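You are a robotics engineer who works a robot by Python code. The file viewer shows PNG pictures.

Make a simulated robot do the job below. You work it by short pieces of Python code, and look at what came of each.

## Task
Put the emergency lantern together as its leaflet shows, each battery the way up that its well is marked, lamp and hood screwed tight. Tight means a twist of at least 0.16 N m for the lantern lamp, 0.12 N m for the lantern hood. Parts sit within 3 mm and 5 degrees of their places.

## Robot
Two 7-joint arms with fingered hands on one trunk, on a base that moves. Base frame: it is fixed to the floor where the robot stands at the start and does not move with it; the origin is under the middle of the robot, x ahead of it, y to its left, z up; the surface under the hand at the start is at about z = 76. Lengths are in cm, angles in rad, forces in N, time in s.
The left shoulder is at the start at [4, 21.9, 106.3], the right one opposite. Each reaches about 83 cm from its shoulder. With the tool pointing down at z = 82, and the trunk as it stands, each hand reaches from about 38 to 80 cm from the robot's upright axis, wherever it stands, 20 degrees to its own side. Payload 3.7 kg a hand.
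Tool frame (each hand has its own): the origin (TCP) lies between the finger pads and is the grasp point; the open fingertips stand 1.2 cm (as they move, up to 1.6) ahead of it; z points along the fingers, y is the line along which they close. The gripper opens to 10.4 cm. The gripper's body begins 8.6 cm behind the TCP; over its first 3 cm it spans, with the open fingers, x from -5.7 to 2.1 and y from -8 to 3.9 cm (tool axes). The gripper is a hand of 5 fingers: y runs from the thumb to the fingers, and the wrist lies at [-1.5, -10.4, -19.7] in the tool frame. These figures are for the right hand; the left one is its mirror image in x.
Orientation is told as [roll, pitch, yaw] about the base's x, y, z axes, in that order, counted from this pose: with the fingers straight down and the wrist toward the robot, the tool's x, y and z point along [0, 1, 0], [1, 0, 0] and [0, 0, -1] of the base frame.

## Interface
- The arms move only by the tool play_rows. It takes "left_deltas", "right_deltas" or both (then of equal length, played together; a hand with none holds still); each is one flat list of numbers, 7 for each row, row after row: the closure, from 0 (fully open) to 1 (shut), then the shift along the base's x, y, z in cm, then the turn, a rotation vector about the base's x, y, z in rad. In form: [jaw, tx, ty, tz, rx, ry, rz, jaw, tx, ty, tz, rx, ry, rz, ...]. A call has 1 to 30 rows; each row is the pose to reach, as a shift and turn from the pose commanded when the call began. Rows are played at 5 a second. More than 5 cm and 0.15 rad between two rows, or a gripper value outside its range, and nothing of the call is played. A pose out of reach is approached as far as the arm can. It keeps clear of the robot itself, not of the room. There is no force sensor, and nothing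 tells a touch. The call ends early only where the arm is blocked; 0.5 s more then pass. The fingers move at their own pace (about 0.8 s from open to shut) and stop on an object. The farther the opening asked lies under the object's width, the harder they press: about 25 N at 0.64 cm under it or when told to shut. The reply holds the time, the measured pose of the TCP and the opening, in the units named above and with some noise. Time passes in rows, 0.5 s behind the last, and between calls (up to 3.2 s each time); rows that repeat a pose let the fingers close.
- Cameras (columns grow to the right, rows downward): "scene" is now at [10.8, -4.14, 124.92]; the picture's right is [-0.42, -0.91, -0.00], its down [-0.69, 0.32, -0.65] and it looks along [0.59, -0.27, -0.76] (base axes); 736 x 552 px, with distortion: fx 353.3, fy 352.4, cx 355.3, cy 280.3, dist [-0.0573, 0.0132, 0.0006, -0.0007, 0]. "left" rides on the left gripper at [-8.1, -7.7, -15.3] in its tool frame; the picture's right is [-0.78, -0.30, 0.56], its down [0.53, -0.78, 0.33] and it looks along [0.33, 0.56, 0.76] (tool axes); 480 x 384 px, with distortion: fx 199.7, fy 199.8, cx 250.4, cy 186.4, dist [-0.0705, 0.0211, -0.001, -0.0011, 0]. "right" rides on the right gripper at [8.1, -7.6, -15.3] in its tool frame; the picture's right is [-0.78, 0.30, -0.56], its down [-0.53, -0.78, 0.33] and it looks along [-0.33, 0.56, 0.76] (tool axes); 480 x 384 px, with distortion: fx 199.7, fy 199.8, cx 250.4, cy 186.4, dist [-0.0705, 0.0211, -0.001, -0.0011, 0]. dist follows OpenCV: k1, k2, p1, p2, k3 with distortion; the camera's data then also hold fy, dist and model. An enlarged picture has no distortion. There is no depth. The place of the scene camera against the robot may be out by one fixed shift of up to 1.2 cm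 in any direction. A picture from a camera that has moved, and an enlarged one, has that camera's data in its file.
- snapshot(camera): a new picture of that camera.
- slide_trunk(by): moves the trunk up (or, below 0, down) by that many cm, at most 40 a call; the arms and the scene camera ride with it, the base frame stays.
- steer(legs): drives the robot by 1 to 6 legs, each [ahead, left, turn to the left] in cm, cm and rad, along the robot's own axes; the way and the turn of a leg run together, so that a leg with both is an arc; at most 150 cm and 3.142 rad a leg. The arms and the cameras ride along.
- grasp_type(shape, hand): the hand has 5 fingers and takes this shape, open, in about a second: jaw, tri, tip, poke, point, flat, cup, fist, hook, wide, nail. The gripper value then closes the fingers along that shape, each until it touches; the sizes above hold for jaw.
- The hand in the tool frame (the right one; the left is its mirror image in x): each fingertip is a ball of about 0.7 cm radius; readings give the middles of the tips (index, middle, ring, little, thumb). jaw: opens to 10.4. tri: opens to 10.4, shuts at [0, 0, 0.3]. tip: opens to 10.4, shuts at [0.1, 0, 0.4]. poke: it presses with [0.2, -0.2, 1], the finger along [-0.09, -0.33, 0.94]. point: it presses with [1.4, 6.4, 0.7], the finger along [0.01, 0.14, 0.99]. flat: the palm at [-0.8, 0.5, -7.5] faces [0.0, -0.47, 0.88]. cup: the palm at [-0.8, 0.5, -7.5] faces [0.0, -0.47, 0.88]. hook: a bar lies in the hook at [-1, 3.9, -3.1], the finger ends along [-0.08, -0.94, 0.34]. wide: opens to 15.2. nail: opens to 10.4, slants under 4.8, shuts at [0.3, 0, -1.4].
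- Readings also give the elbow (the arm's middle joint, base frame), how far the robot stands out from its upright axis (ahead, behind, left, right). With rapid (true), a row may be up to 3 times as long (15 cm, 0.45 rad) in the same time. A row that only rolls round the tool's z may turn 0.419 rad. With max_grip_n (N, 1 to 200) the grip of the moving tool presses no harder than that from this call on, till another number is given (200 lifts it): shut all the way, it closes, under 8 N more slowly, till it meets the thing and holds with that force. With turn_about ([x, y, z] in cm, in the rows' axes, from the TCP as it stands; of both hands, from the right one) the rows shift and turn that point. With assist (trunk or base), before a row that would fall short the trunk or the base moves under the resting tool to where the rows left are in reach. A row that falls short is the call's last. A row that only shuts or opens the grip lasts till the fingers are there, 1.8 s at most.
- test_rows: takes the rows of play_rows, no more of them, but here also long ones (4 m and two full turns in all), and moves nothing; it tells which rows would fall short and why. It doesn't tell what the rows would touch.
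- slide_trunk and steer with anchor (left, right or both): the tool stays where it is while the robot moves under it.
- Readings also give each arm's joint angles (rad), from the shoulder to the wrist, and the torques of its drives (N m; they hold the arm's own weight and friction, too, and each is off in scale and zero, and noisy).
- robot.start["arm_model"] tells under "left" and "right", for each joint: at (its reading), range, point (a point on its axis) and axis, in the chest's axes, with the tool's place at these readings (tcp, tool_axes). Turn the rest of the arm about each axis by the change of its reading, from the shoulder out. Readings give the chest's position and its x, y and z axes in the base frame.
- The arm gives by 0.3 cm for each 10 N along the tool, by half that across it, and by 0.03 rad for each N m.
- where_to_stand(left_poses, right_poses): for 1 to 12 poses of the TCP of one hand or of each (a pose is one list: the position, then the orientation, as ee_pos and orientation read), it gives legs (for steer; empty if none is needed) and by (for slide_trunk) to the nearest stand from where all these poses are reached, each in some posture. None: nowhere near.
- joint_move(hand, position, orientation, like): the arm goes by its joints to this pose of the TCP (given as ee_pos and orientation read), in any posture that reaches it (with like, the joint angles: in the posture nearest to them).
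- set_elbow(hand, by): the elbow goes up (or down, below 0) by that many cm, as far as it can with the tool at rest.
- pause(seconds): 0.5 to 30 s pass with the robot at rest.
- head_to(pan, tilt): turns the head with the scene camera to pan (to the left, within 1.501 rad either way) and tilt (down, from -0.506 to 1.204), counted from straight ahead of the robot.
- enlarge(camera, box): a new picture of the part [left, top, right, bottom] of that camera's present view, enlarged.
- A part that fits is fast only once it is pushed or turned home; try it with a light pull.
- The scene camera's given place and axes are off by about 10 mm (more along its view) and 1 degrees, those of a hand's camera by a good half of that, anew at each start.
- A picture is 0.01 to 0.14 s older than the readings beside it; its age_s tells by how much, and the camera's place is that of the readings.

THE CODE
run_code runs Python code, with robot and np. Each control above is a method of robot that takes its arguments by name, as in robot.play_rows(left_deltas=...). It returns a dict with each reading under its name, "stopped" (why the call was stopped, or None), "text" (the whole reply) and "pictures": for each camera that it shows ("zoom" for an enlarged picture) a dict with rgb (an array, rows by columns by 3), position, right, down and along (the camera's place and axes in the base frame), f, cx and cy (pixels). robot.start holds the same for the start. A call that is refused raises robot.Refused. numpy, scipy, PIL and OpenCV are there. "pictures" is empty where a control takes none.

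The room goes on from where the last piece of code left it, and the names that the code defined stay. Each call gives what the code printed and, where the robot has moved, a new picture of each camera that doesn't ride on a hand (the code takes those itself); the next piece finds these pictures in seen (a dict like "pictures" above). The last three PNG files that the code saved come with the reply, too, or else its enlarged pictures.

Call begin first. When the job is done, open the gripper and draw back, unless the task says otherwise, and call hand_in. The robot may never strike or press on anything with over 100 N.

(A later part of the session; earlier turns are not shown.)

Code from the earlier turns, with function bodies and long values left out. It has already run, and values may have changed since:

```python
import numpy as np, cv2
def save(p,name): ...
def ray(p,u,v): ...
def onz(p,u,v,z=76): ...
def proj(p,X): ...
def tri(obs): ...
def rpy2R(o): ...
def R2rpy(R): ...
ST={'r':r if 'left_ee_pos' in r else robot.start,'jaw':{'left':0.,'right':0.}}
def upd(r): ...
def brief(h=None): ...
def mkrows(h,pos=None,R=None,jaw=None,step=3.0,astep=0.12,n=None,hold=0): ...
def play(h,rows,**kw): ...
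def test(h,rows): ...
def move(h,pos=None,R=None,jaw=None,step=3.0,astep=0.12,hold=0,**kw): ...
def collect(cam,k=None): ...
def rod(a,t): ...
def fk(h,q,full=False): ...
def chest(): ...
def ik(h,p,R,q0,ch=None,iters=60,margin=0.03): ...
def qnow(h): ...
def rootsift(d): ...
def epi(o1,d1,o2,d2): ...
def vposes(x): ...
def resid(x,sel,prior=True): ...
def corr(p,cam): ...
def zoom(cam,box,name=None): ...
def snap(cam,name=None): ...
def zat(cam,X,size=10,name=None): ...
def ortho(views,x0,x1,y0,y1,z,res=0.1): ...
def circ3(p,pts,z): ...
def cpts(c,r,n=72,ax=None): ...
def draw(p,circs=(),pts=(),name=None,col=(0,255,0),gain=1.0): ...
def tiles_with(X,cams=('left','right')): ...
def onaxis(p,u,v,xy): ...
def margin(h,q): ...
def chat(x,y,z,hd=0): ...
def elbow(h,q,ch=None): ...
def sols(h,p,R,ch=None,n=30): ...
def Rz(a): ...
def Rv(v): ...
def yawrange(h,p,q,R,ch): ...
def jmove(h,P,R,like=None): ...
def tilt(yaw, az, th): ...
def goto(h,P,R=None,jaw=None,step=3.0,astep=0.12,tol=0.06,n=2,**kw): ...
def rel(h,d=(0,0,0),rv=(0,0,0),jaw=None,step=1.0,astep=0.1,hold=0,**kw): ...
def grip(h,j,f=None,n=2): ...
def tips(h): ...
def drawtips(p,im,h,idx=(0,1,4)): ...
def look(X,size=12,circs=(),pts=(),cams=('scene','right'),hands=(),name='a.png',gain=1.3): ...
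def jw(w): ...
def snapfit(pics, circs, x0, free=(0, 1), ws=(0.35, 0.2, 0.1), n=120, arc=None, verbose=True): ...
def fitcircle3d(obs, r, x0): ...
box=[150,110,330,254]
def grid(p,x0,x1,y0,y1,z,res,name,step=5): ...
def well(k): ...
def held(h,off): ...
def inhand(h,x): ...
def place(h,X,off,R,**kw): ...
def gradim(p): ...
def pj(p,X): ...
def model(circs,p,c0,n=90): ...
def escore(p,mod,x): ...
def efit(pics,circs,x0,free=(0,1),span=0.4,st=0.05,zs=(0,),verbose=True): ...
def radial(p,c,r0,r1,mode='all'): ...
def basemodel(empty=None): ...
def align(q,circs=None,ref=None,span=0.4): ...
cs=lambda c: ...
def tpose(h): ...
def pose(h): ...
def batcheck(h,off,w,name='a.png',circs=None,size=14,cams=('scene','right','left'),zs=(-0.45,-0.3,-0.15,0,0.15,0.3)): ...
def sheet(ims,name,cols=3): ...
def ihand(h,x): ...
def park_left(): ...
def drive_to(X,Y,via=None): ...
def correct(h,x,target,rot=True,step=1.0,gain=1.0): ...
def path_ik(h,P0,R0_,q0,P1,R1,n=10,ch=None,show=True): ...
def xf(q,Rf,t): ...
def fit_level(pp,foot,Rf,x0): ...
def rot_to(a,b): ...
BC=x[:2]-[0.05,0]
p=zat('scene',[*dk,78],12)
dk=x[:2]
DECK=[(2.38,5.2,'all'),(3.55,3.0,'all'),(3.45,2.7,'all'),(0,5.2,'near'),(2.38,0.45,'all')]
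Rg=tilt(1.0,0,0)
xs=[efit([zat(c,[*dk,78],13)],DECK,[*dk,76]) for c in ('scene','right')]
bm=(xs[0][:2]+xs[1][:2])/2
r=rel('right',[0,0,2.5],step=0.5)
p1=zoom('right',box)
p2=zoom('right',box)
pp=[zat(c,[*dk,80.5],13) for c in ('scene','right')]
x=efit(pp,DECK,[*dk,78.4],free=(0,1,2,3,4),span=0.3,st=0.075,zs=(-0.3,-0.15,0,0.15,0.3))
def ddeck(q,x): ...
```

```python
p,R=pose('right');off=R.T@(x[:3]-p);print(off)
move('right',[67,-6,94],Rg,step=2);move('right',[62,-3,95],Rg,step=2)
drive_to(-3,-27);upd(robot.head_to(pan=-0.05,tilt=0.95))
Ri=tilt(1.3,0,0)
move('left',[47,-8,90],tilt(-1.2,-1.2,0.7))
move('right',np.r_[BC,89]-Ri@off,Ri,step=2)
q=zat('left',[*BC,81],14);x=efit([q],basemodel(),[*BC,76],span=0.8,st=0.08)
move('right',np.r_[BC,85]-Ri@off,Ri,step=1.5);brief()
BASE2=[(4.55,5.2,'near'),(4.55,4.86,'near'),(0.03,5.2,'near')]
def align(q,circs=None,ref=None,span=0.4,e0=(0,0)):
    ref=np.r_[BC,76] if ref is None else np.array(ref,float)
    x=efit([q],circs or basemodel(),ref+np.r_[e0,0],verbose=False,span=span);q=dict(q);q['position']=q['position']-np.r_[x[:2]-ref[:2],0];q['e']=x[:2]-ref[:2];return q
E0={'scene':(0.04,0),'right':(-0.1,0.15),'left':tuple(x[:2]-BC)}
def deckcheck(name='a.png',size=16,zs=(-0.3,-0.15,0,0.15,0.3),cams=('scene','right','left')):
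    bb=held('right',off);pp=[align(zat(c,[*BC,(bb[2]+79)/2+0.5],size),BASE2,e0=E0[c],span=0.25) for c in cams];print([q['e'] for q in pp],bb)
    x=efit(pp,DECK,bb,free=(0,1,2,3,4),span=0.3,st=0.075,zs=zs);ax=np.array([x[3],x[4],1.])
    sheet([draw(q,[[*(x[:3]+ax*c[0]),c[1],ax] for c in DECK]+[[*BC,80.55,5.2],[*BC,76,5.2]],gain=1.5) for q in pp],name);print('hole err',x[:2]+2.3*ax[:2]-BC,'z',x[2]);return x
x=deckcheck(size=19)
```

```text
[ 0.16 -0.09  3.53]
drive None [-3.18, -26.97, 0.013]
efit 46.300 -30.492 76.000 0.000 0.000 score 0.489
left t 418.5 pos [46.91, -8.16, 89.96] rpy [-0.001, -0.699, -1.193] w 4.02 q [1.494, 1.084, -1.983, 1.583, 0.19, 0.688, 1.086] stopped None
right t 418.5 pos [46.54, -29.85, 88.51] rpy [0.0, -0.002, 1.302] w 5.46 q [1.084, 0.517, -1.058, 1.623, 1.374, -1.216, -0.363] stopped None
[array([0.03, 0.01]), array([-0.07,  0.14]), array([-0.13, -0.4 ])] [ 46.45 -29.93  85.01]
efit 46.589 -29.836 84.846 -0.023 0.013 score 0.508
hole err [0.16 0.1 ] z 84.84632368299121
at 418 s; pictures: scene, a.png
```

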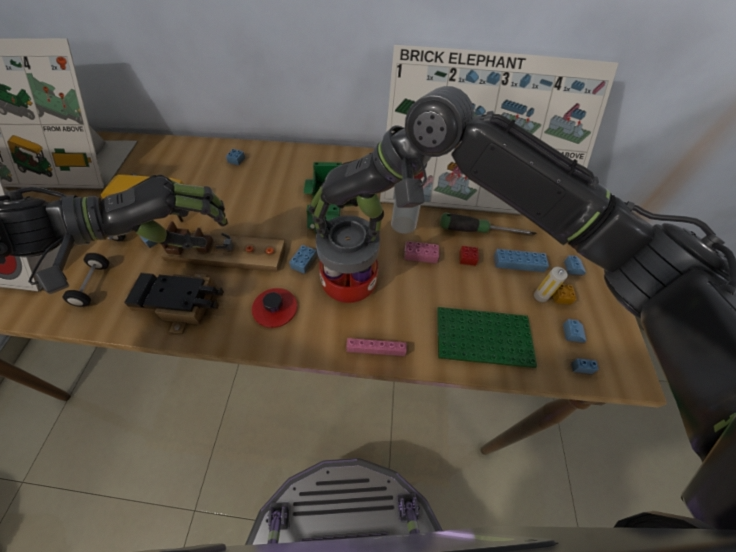

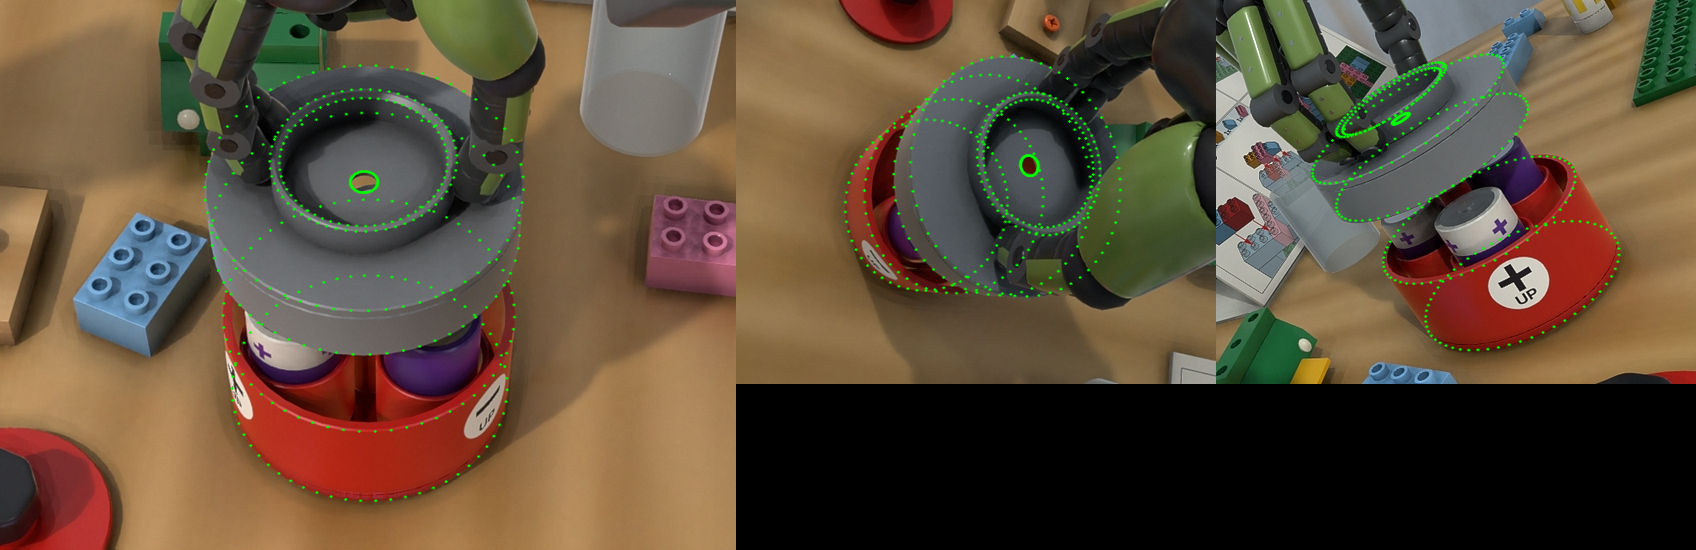

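```python
off=correct('right',x,[*BC,84.2],gain=0.8);rel('right',[0,0,-2.1],step=0.6)
x=deckcheck(size=15,zs=(-0.15,0,0.15))
sheet([draw(zat(c,[*BC,84.2],3),gain=1.8) for c in ('scene','right')],'b.png')
```

```text
[array([0.09, 0.  ]), array([-0.12,  0.19]), array([-0.14, -0.39])] [ 46.36 -29.96  82.03]
efit 46.379 -30.028 82.028 0.002 0.003 score 0.489
hole err [ 0.01 -0.11] z 82.02791923226353
at 420 s; pictures: scene, a.png, b.png
```

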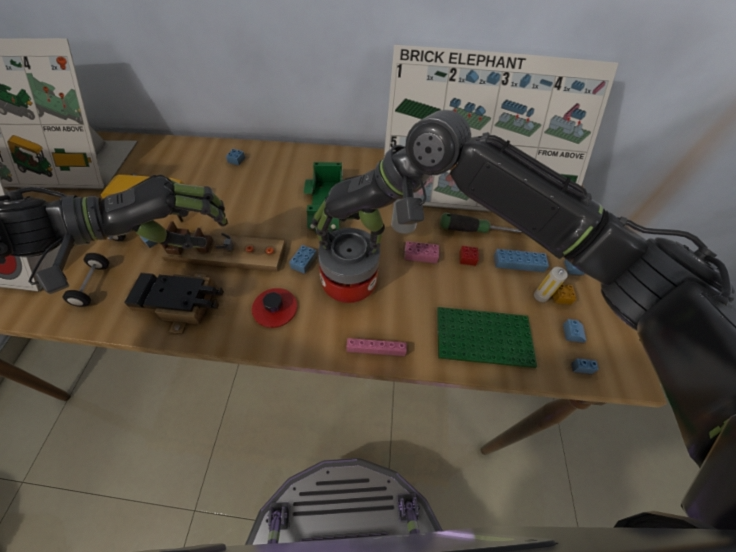

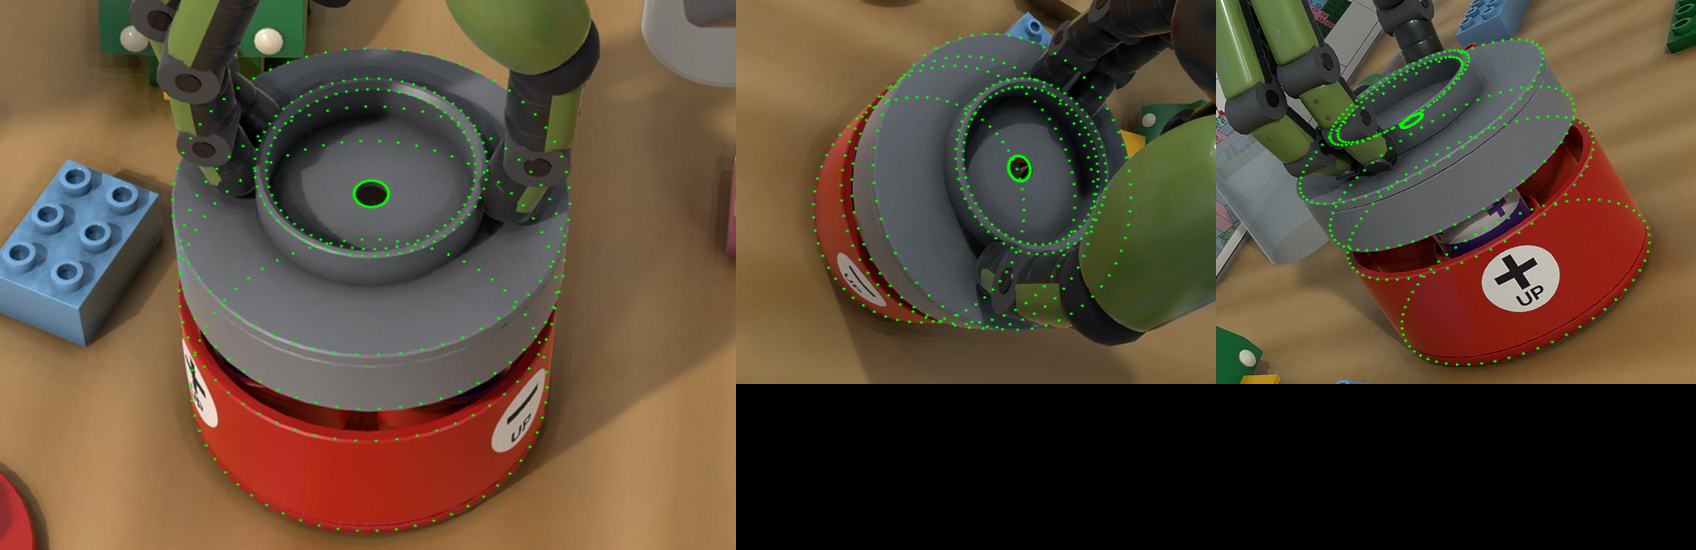

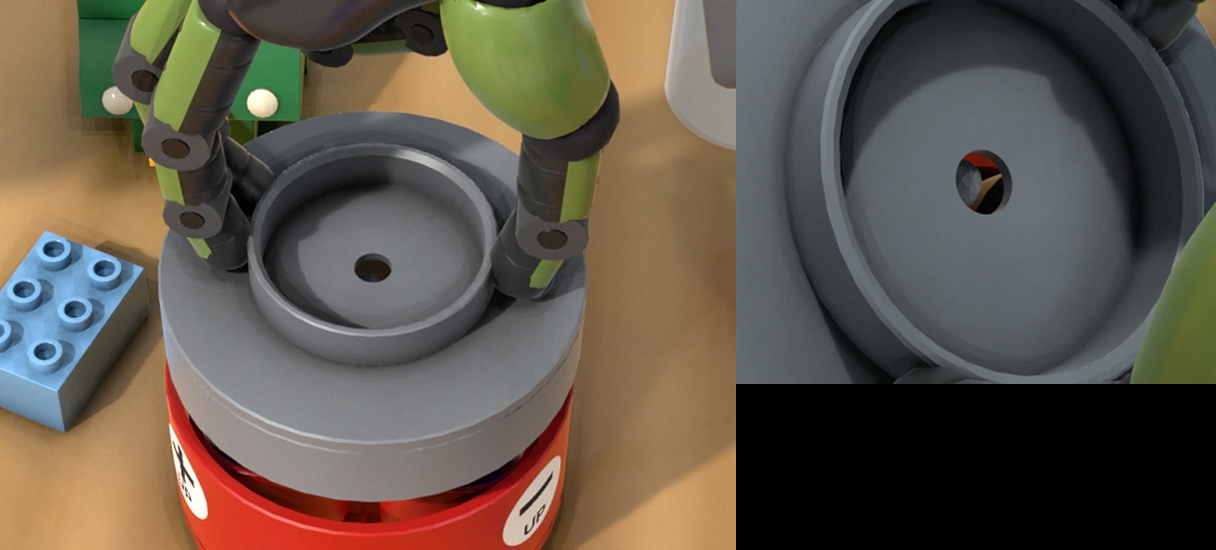

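```python
rel('right',[0,0.08,-0.15]);rel('right',[0,0,-0.5],step=0.17)
x=deckcheck(size=15,zs=(-0.15,0,0.15,0.3))
sheet([draw(zat(c,[*BC,83.8],3),gain=1.8) for c in ('scene','right')],'b.png')
```

```text
[array([0.04, 0.01]), array([-0.07,  0.16]), array([-0.06, -0.57])] [ 46.42 -29.83  81.48]
efit 46.353 -29.850 81.358 0.034 -0.005 score 0.478
hole err [0.05 0.05] z 81.35840148353053
at 422 s; pictures: scene, a.png, b.png
```

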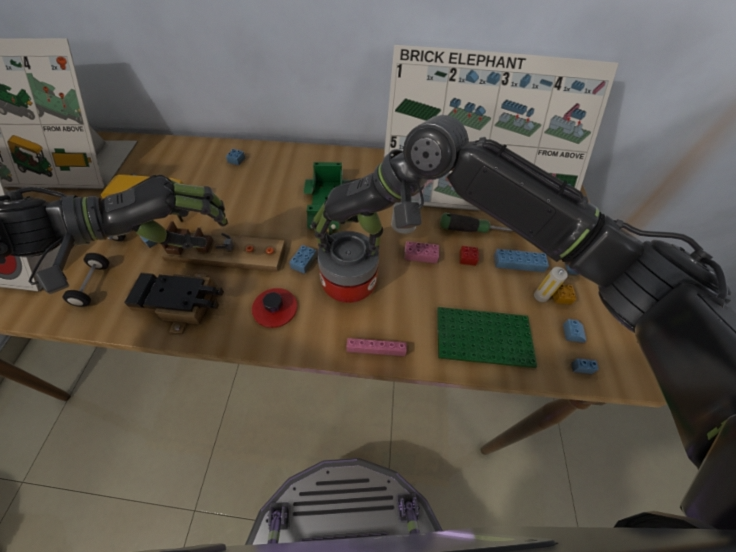

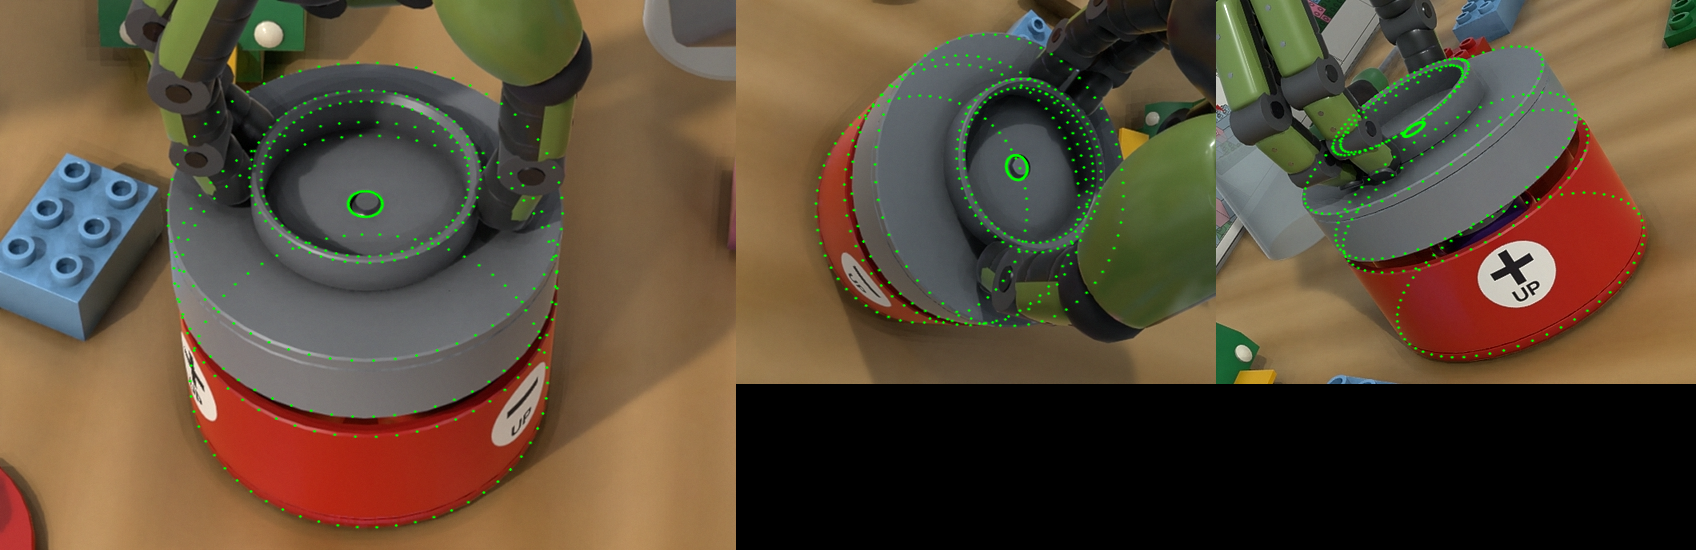

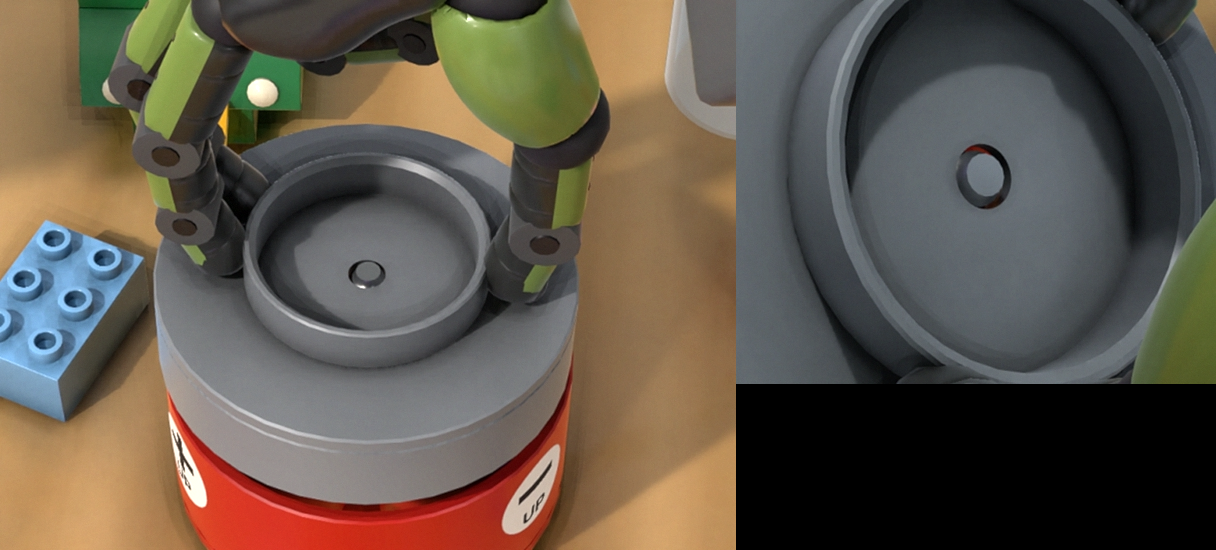

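```python
rel('right',[0,0,-0.85],step=0.2)
r=grip('right',jw(7.6));rel('right',[0,0,7],step=1.5)
pp=[align(zat(c,[*BC,81],15),BASE2,e0=E0[c],span=0.25) for c in ('scene','right','left')];print([q['e'] for q in pp])
x=efit(pp,DECK[:3],[*BC,80.55],free=(0,1,2,3,4),span=0.15,st=0.075,zs=(-0.1,0,0.1,0.2,0.3));print(x[:2]-BC)
sheet([draw(q,gain=1.5) for q in pp],'a.png')
sheet([draw(zat(c,[*BC,83.4],3),gain=1.8) for c in ('scene','right','left')],'b.png')
```

```text
[array([0.04, 0.03]), array([-0.07,  0.16]), array([-0.11, -0.29])]
efit 46.369 -29.883 80.805 -0.003 0.004 score 0.569
[-0.01  0.03]
at 426 s; pictures: scene, a.png, b.png
```

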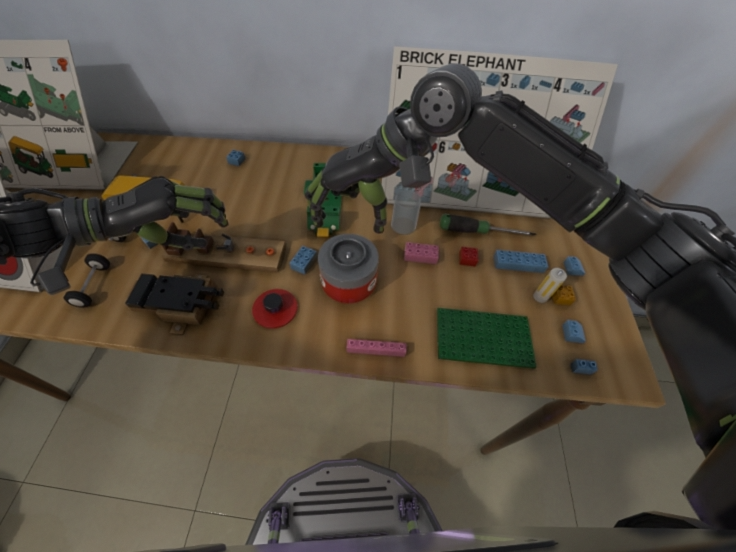

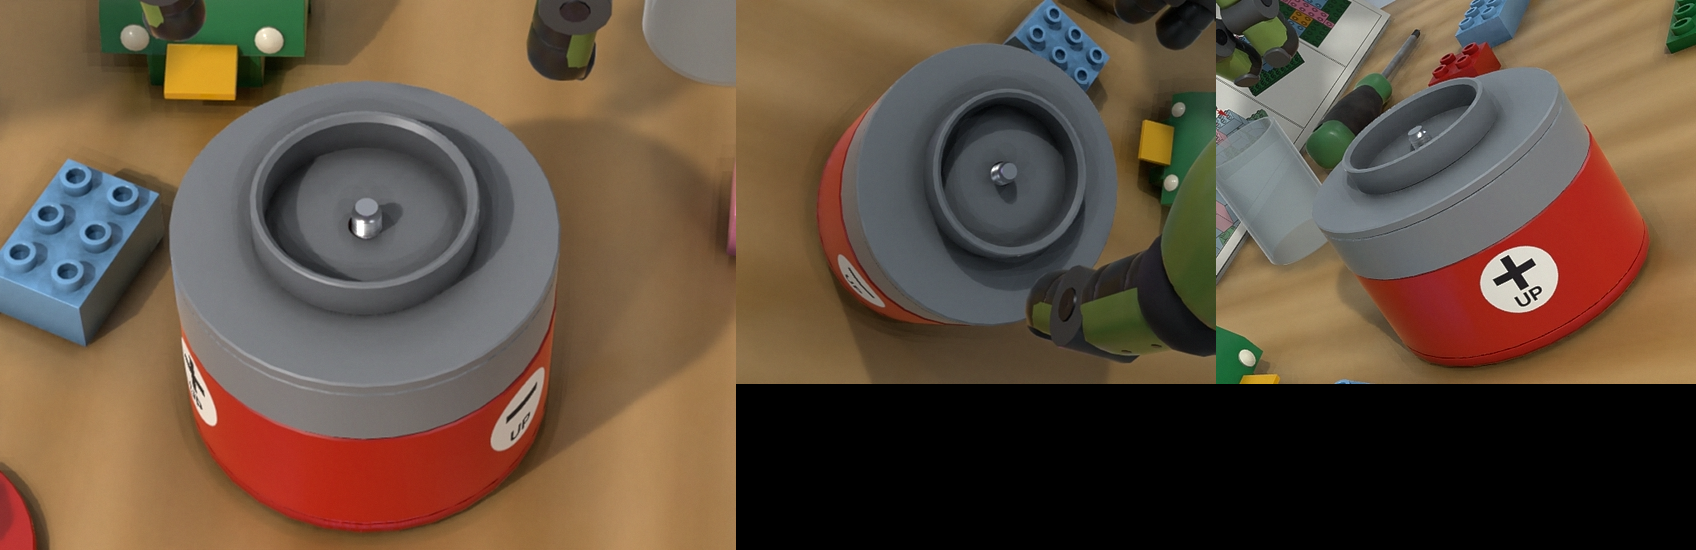

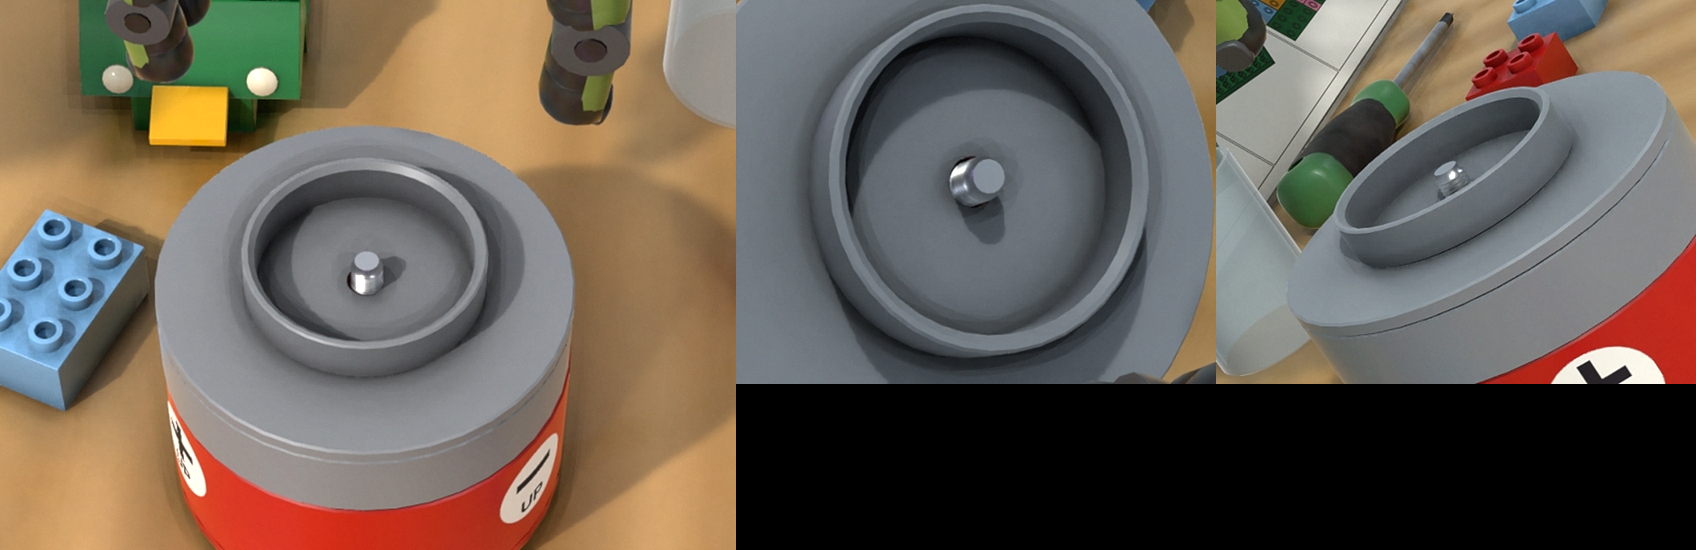

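```python
ims=[]
for c,X in (('left',[BC[0]+4.9,BC[1]+1.5,80.6]),('left',[BC[0]-5.1,BC[1]+0.2,80.6]),('scene',[BC[0]-1,BC[1],80.6])):
    ims.append(draw(zat(c,X,3),gain=1.7))
sheet(ims,'a.png')
for q in pp: 
    zs=np.arange(79.9,83.6,0.025);s=np.array([escore(q,model([(0,5.2,'near')],q,np.r_[BC,z]),np.r_[BC,z]) for z in zs]);print([(round(float(zs[i]),2),round(float(s[i]),2)) for i in range(1,len(s)-1) if s[i]>s[i-1] and s[i]>s[i+1] and s[i]>0.25])
    zs=np.arange(75.5,76.8,0.025);s=np.array([escore(q,model([(0,5.2,'near')],q,np.r_[BC,z]),np.r_[BC,z]) for z in zs]);print([(round(float(zs[i]),2),round(float(s[i]),2)) for i in range(1,len(s)-1) if s[i]>s[i-1] and s[i]>s[i+1] and s[i]>0.25])
x=efit(pp,[(0,0.29,'all')],[*BC,83.9],free=(0,1,2),span=0.1,zs=(-0.1,0,0.1,0.2))
```

```text
[(79.95, 0.28), (80.55, 0.6), (80.73, 0.61), (82.8, 0.3), (83.1, 0.43), (83.2, 0.41)]
[(76.03, 0.57), (76.38, 0.39), (76.5, 0.44)]
[(80.6, 0.72), (82.45, 0.28), (83.0, 0.39)]
[(75.65, 0.54), (76.1, 0.51)]
[(80.7, 0.67), (82.75, 0.44), (82.85, 0.41), (83.13, 0.51)]
[(75.8, 0.52), (76.0, 0.6), (76.23, 0.36), (76.4, 0.53), (76.5, 0.57)]
efit 46.320 -29.923 84.023 0.000 0.000 score 0.660
at 426 s; pictures: a.png
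```

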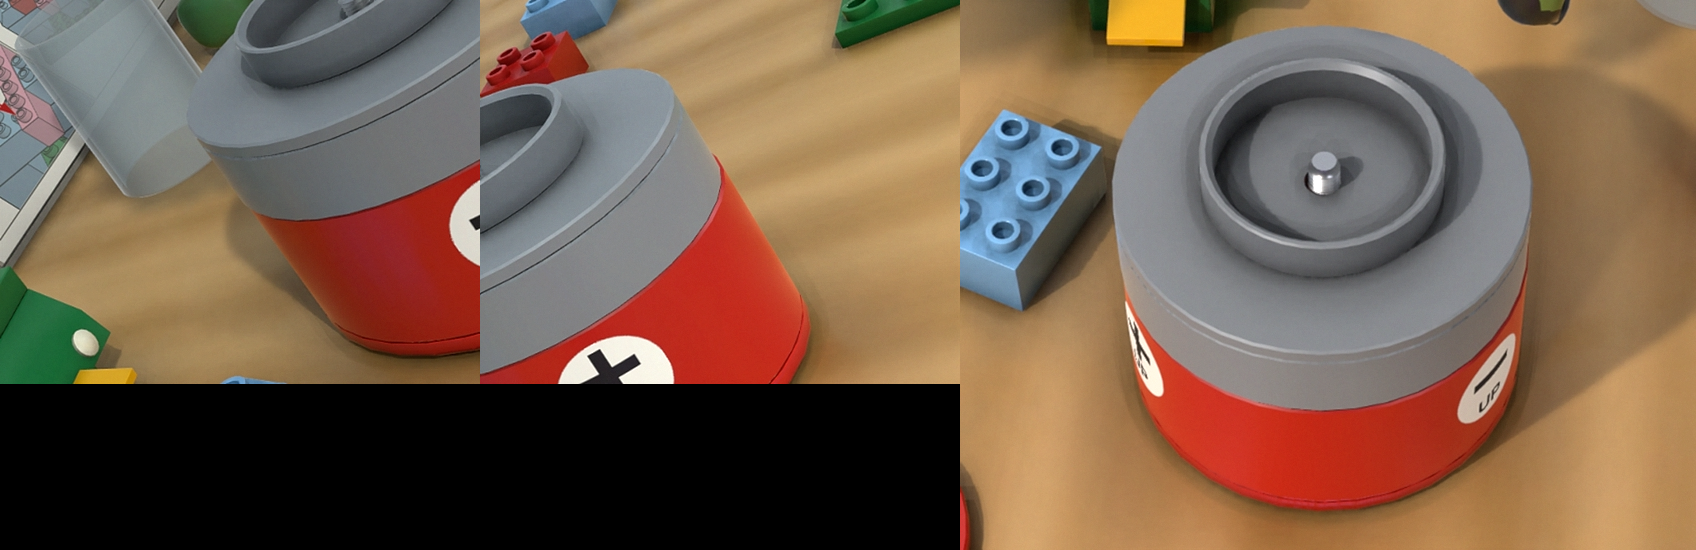

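```python
lp=np.array([40.81,-65.31])
upd(robot.head_to(pan=-0.6,tilt=0.85))
p=zat('scene',[*lp,80],11)
LAMP=[(7.3,1.3,'all'),(0.03,1.3,'near'),(1.2,1.3,'near')]
x=efit([p],LAMP[:2],[*lp,76],span=0.6,st=0.06);lp=x[:2]
Rg=tilt(0.9,0,0)
move('right',[44,-48,96],Rg,jaw=jw(4.4));move('right',[*lp,94],Rg);goto('right',[*lp,86.5],Rg,step=1.5,n=1);brief('right')
pp=[zat(c,[*lp,81],11) for c in ('scene','right')]
xs=[efit([q],LAMP[:2],[*lp,76]) for q in pp]
for q,x in zip(pp,xs):
    zs=np.arange(75.5,84.6,0.025);s=np.array([escore(q,model([(0,1.3,'near')],q,np.r_[x[:2],z]),np.r_[x[:2],z]) for z in zs]);print([(round(float(zs[i]),2),round(float(s[i]),2)) for i in range(1,len(s)-1) if s[i]>s[i-1] and s[i]>s[i+1] and s[i]>0.4])
sheet([drawtips(q,draw(q,[[*x[:2],83.3,1.3],[*x[:2],76,1.3]],gain=1.4),'right') for q,x in zip(pp,xs)],'a.png')
```

```text
efit 40.881 -65.333 76.000 0.000 0.000 score 0.671
right t 433.4 pos [41.13, -65.29, 86.45] rpy [-0.002, 0.002, 0.901] w 4.38 q [0.66, 1.389, -0.799, 1.682, 1.868, -0.969, -0.815] stopped None
efit 40.881 -65.319 76.000 0.000 0.000 score 0.639
efit 40.991 -65.111 76.000 0.000 0.000 score 0.629
[(76.03, 0.7), (77.25, 0.46), (77.35, 0.44), (77.9, 0.46), (82.55, 0.51), (83.28, 0.52), (83.43, 0.45)]
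[(75.98, 0.68), (77.18, 0.46), (77.83, 0.48), (82.55, 0.47), (83.28, 0.5), (83.5, 0.42)]
at 433 s; pictures: scene, a.png
```

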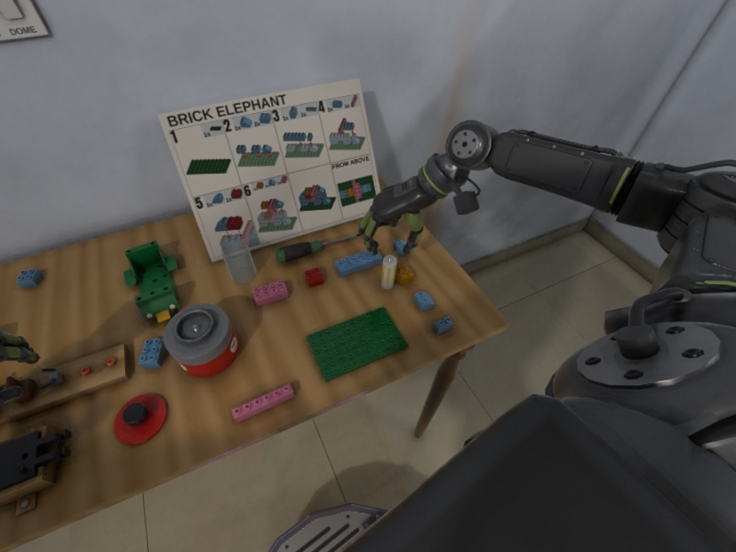

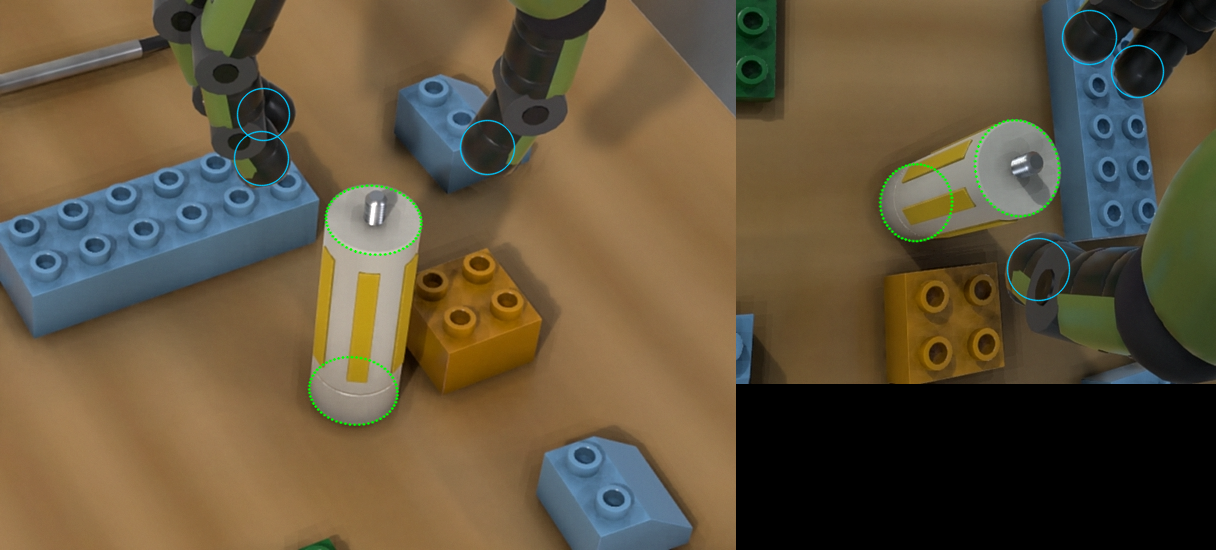

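```python
bm=(xs[0][:2]+xs[1][:2])/2
goto('right',[*bm,82.4],Rg,step=0.8,n=1);print(tips('right')[[0,1,4]])
r=grip('right',jw(2.9),None,1);r=grip('right',jw(1.75),None,2);print(r['right_gripper_width'],r['right_fingertips'])
r=rel('right',[0,0,4],step=0.8);print(r['right_gripper_width'],r['right_fingertips'])
p1=zoom('right',box);upd(robot.pause(seconds=2));p2=zoom('right',box)
sheet([draw(p1,gain=1.6),draw(p2,gain=1.6)],'b.png')
pp=[zat(c,[*lp,84],11) for c in ('scene','right')]
x=efit(pp,LAMP[:2],[*bm,80],free=(0,1,2,3,4),span=0.3,st=0.075,zs=(-0.3,-0.15,0,0.15,0.3));ax=np.array([x[3],x[4],1.])
sheet([drawtips(q,draw(q,[[*x[:3],1.3,ax],[*(x[:3]+ax*7.3),1.3,ax]],gain=1.4),'right') for q in pp],'a.png')
off=ihand('right',x);print(off)
```

```text
[[ 42.22 -62.19  82.1 ]
 [ 43.6  -63.25  82.04]
 [ 39.23 -67.39  82.1 ]]
1.99 [[0.91, 1.69, 0.41], [-0.83, 1.56, 0.25], [-2.5, -0.62, -6.14], [-3.58, -0.68, -6.72], [-0.08, -1.52, 0.32]]
1.82 [[0.96, 1.78, 0.35], [-0.86, 1.62, 0.36], [-2.5, -0.56, -6.09], [-3.58, -0.68, -6.72], [-0.03, -1.79, 0.27]]
efit 40.839 -65.065 80.269 0.001 0.010 score 0.639
[ 0.29 -0.01  6.08]
at 441 s; pictures: scene, b.png, a.png
```

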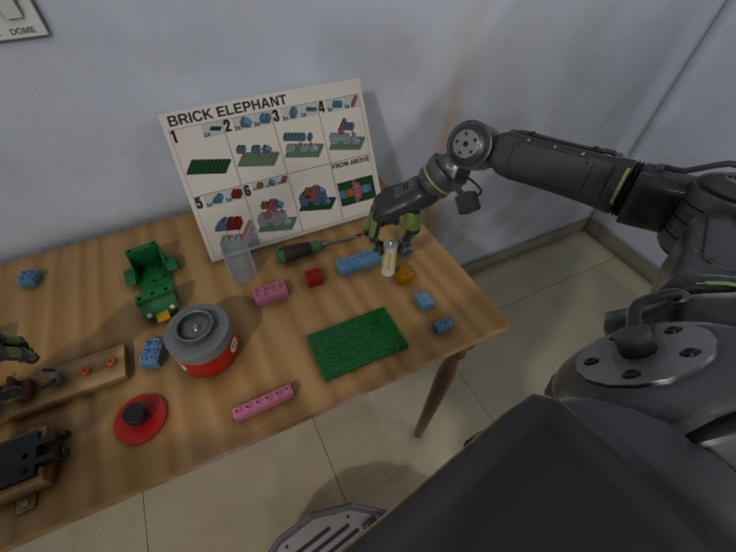

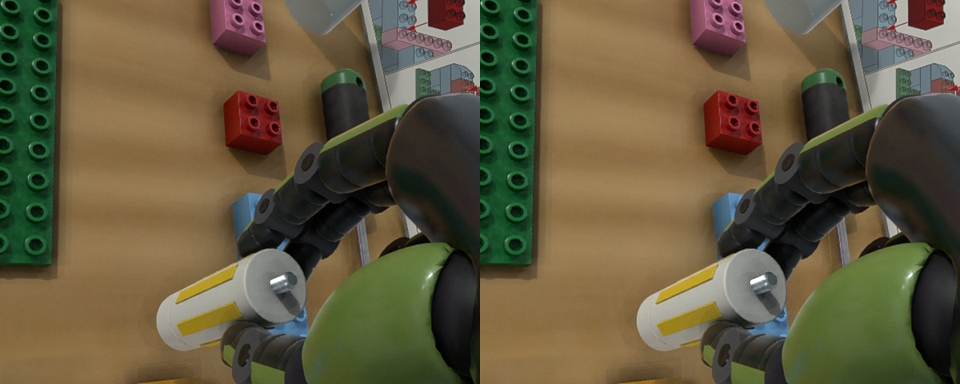

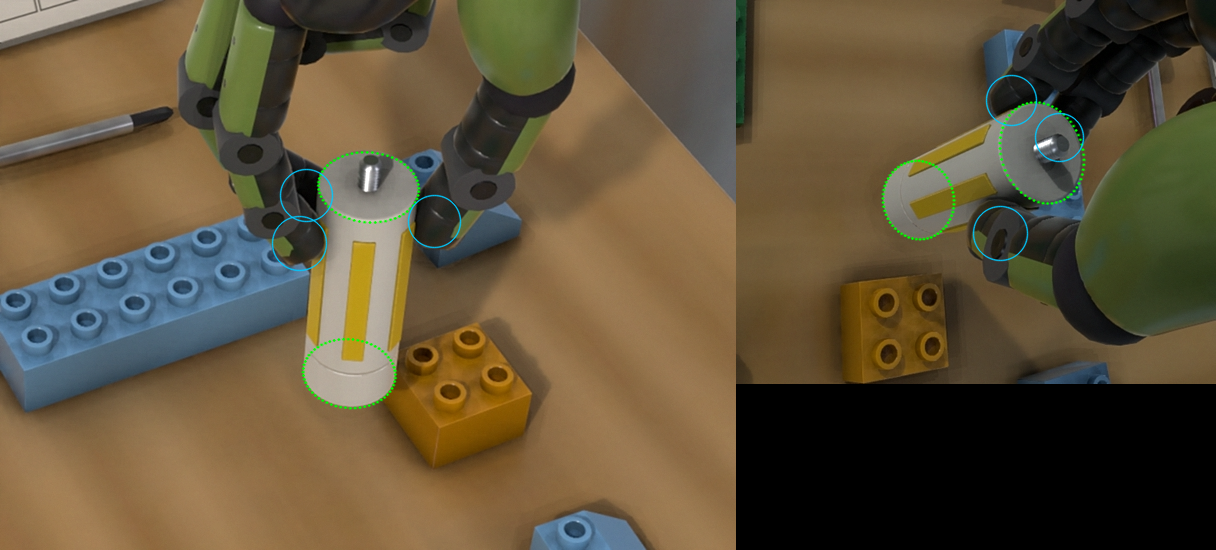

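```python
move('right',[42,-58,96],Rg,step=2.5);upd(robot.head_to(pan=-0.05,tilt=0.9))
Ri=tilt(1.7,0,0)
move('right',np.r_[BC,89]-Ri@off,Ri,step=2);move('right',np.r_[BC,86.5]-Ri@off,Ri,step=1);brief('right')
STACK=[(0.03,5.2,'near'),(4.62,5.2,'near'),(7.12,5.2,'all'),(8.29,3.0,'all'),(8.19,2.7,'all')]
def views(X,size,cams=('scene','right','left'),span=0.3):
    pp=[]
    for c in cams:
        q=align(zat(c,X,size),STACK,e0=E0[c],span=span);E0[c]=tuple(q['e']);pp.append(q)
    return pp
def dcyl(q,x,r,hs,extra=(),gain=1.5):
    ax=np.array([x[3],x[4],1.]);ax/=np.linalg.norm(ax);return draw(q,[[*(x[:3]+ax*h),r,ax] for h in hs]+list(extra),gain=gain)
pp=views([*BC,86],21);print(E0)
xs_=efit(pp,[(0,0.29,'all')],[*BC,84.0],free=(0,1,2),span=0.1,zs=(-0.1,0,0.1));print('stud',xs_[:2]-BC)
x=efit(pp,LAMP[:2],held('right',off),free=(0,1,2,3,4),span=0.3,st=0.075,zs=(-0.3,-0.15,0,0.15,0.3));print(x[:2]-BC)
sheet([dcyl(q,x,1.3,[0,7.3],[[*xs_[:3],0.29],[*BC,84.29,3.0],[*BC,83.12,5.2]]) for q in pp],'a.png')
```

```text
right t 449.5 pos [46.56, -29.82, 92.49] rpy [0.001, -0.003, 1.697] w 1.97 q [1.187, 0.424, -1.018, 1.424, 1.627, -1.431, -0.81] stopped None
{'scene': (np.float64(0.07733501434325518), np.float64(0.10096502304077148)), 'right': (np.float64(-0.17188148498534872), np.float64(0.2914237976074183)), 'left': (np.float64(0.11016437530518175), np.float64(-0.7178618049621548))}
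efit 46.337 -29.971 84.003 0.000 0.000 score 0.524
stud [-0.04 -0.06]
efit 46.798 -29.818 85.971 -0.050 -0.004 score 0.619
[0.42 0.09]
at 449 s; pictures: scene, a.png
```

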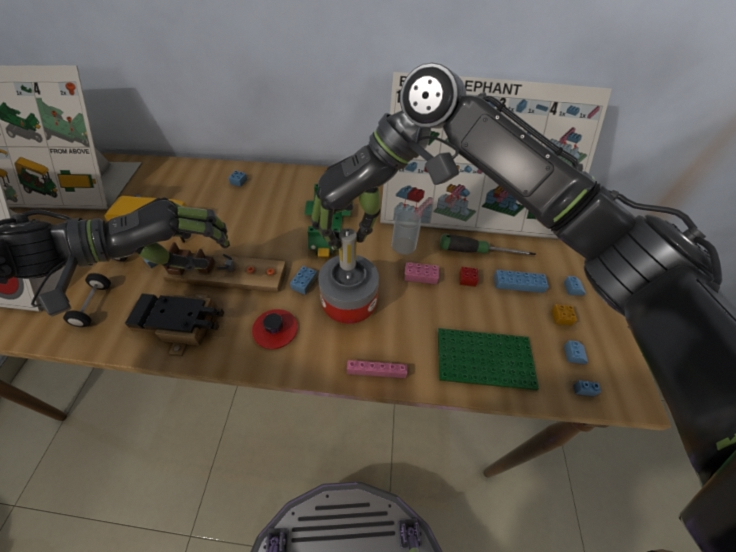

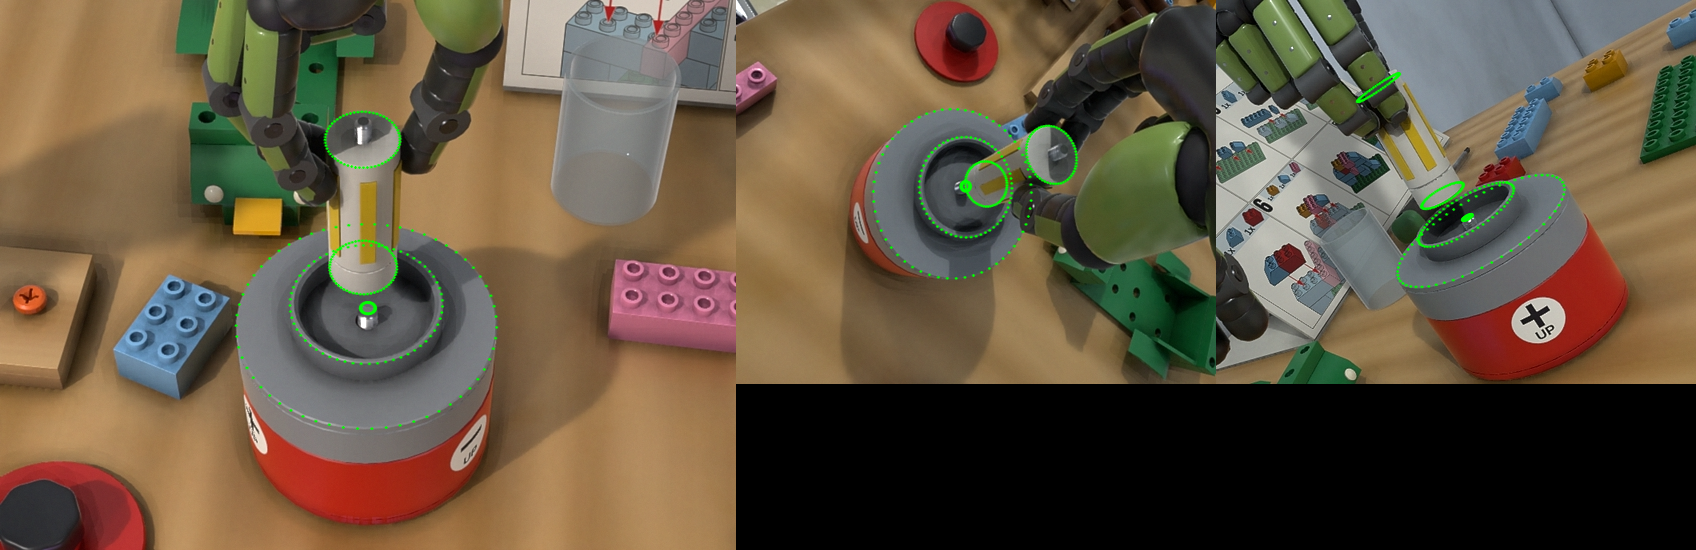

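```python
p3=zoom('right',box);sheet([draw(p2,gain=1.6),draw(p3,gain=1.6)],'b.png')
ST_=BC+[-0.04,-0.04]
off=correct('right',x,[*ST_,85.3],gain=0.8);rel('right',[0,0,-0.9],step=0.5)
def lampcheck(name='a.png',size=20,zs=(-0.15,0,0.15),circs=None,x0=None):
    pp=views([*BC,85.5],size)
    x=efit(pp,circs or LAMP,held('right',off) if x0 is None else x0,free=(0,1,2,3,4),span=0.225,st=0.075,zs=zs)
    print('foot err',x[:2]-ST_,'top err',x[:2]+7.3*x[3:5]-ST_,'z %.3f'%x[2],{k:np.round(v,2) for k,v in E0.items()})
    sheet([dcyl(q,x,1.3,[0,7.3],[[*BC,84.29,3.0],[*BC,83.12,5.2]]) for q in pp],name);return x
x=lampcheck()
```

```text
efit 46.378 -30.173 84.419 -0.001 0.034 score 0.551
foot err [ 0.04 -0.22] top err [0.03 0.02] z 84.419 {'scene': array([0.06, 0.09]), 'right': array([-0.15,  0.32]), 'left': array([ 0.12, -0.69])}
at 451 s; pictures: scene, b.png, a.png
```

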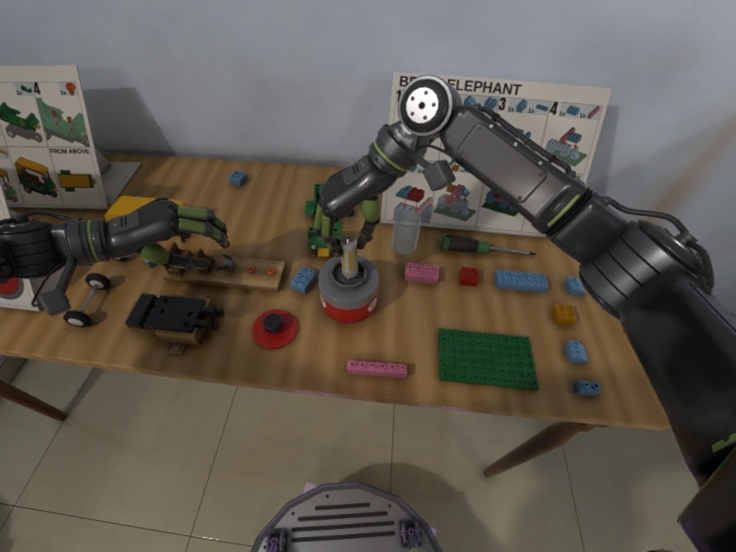

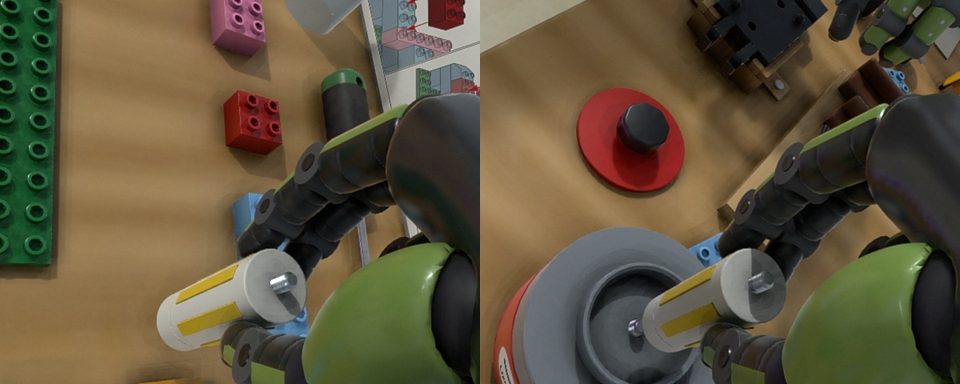

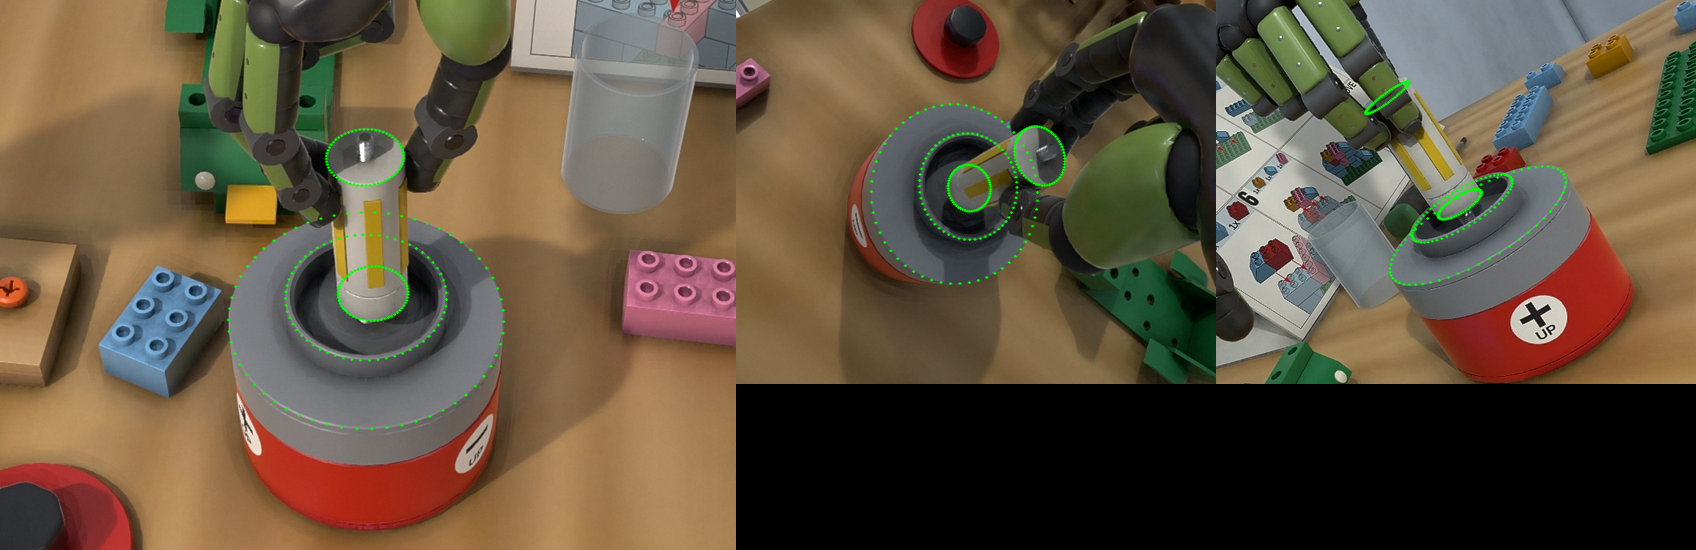

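```python
off=correct('right',x,[*ST_,84.25],gain=0.5)
x=lampcheck();print(ST['r']['right_fingertips'])
```

```text
efit 46.267 -29.841 84.194 -0.005 0.002 score 0.560
foot err [-0.07  0.11] top err [-0.11  0.12] z 84.194 {'scene': array([0.06, 0.09]), 'right': array([-0.2 ,  0.25]), 'left': array([ 0.13, -0.69])}
[[0.84, 1.86, 0.43], [-0.89, 1.64, 0.28], [-2.43, -0.5, -6.36], [-3.59, -0.63, -6.94], [-0.04, -1.82, 0.3]]
at 452 s; pictures: scene, a.png
```

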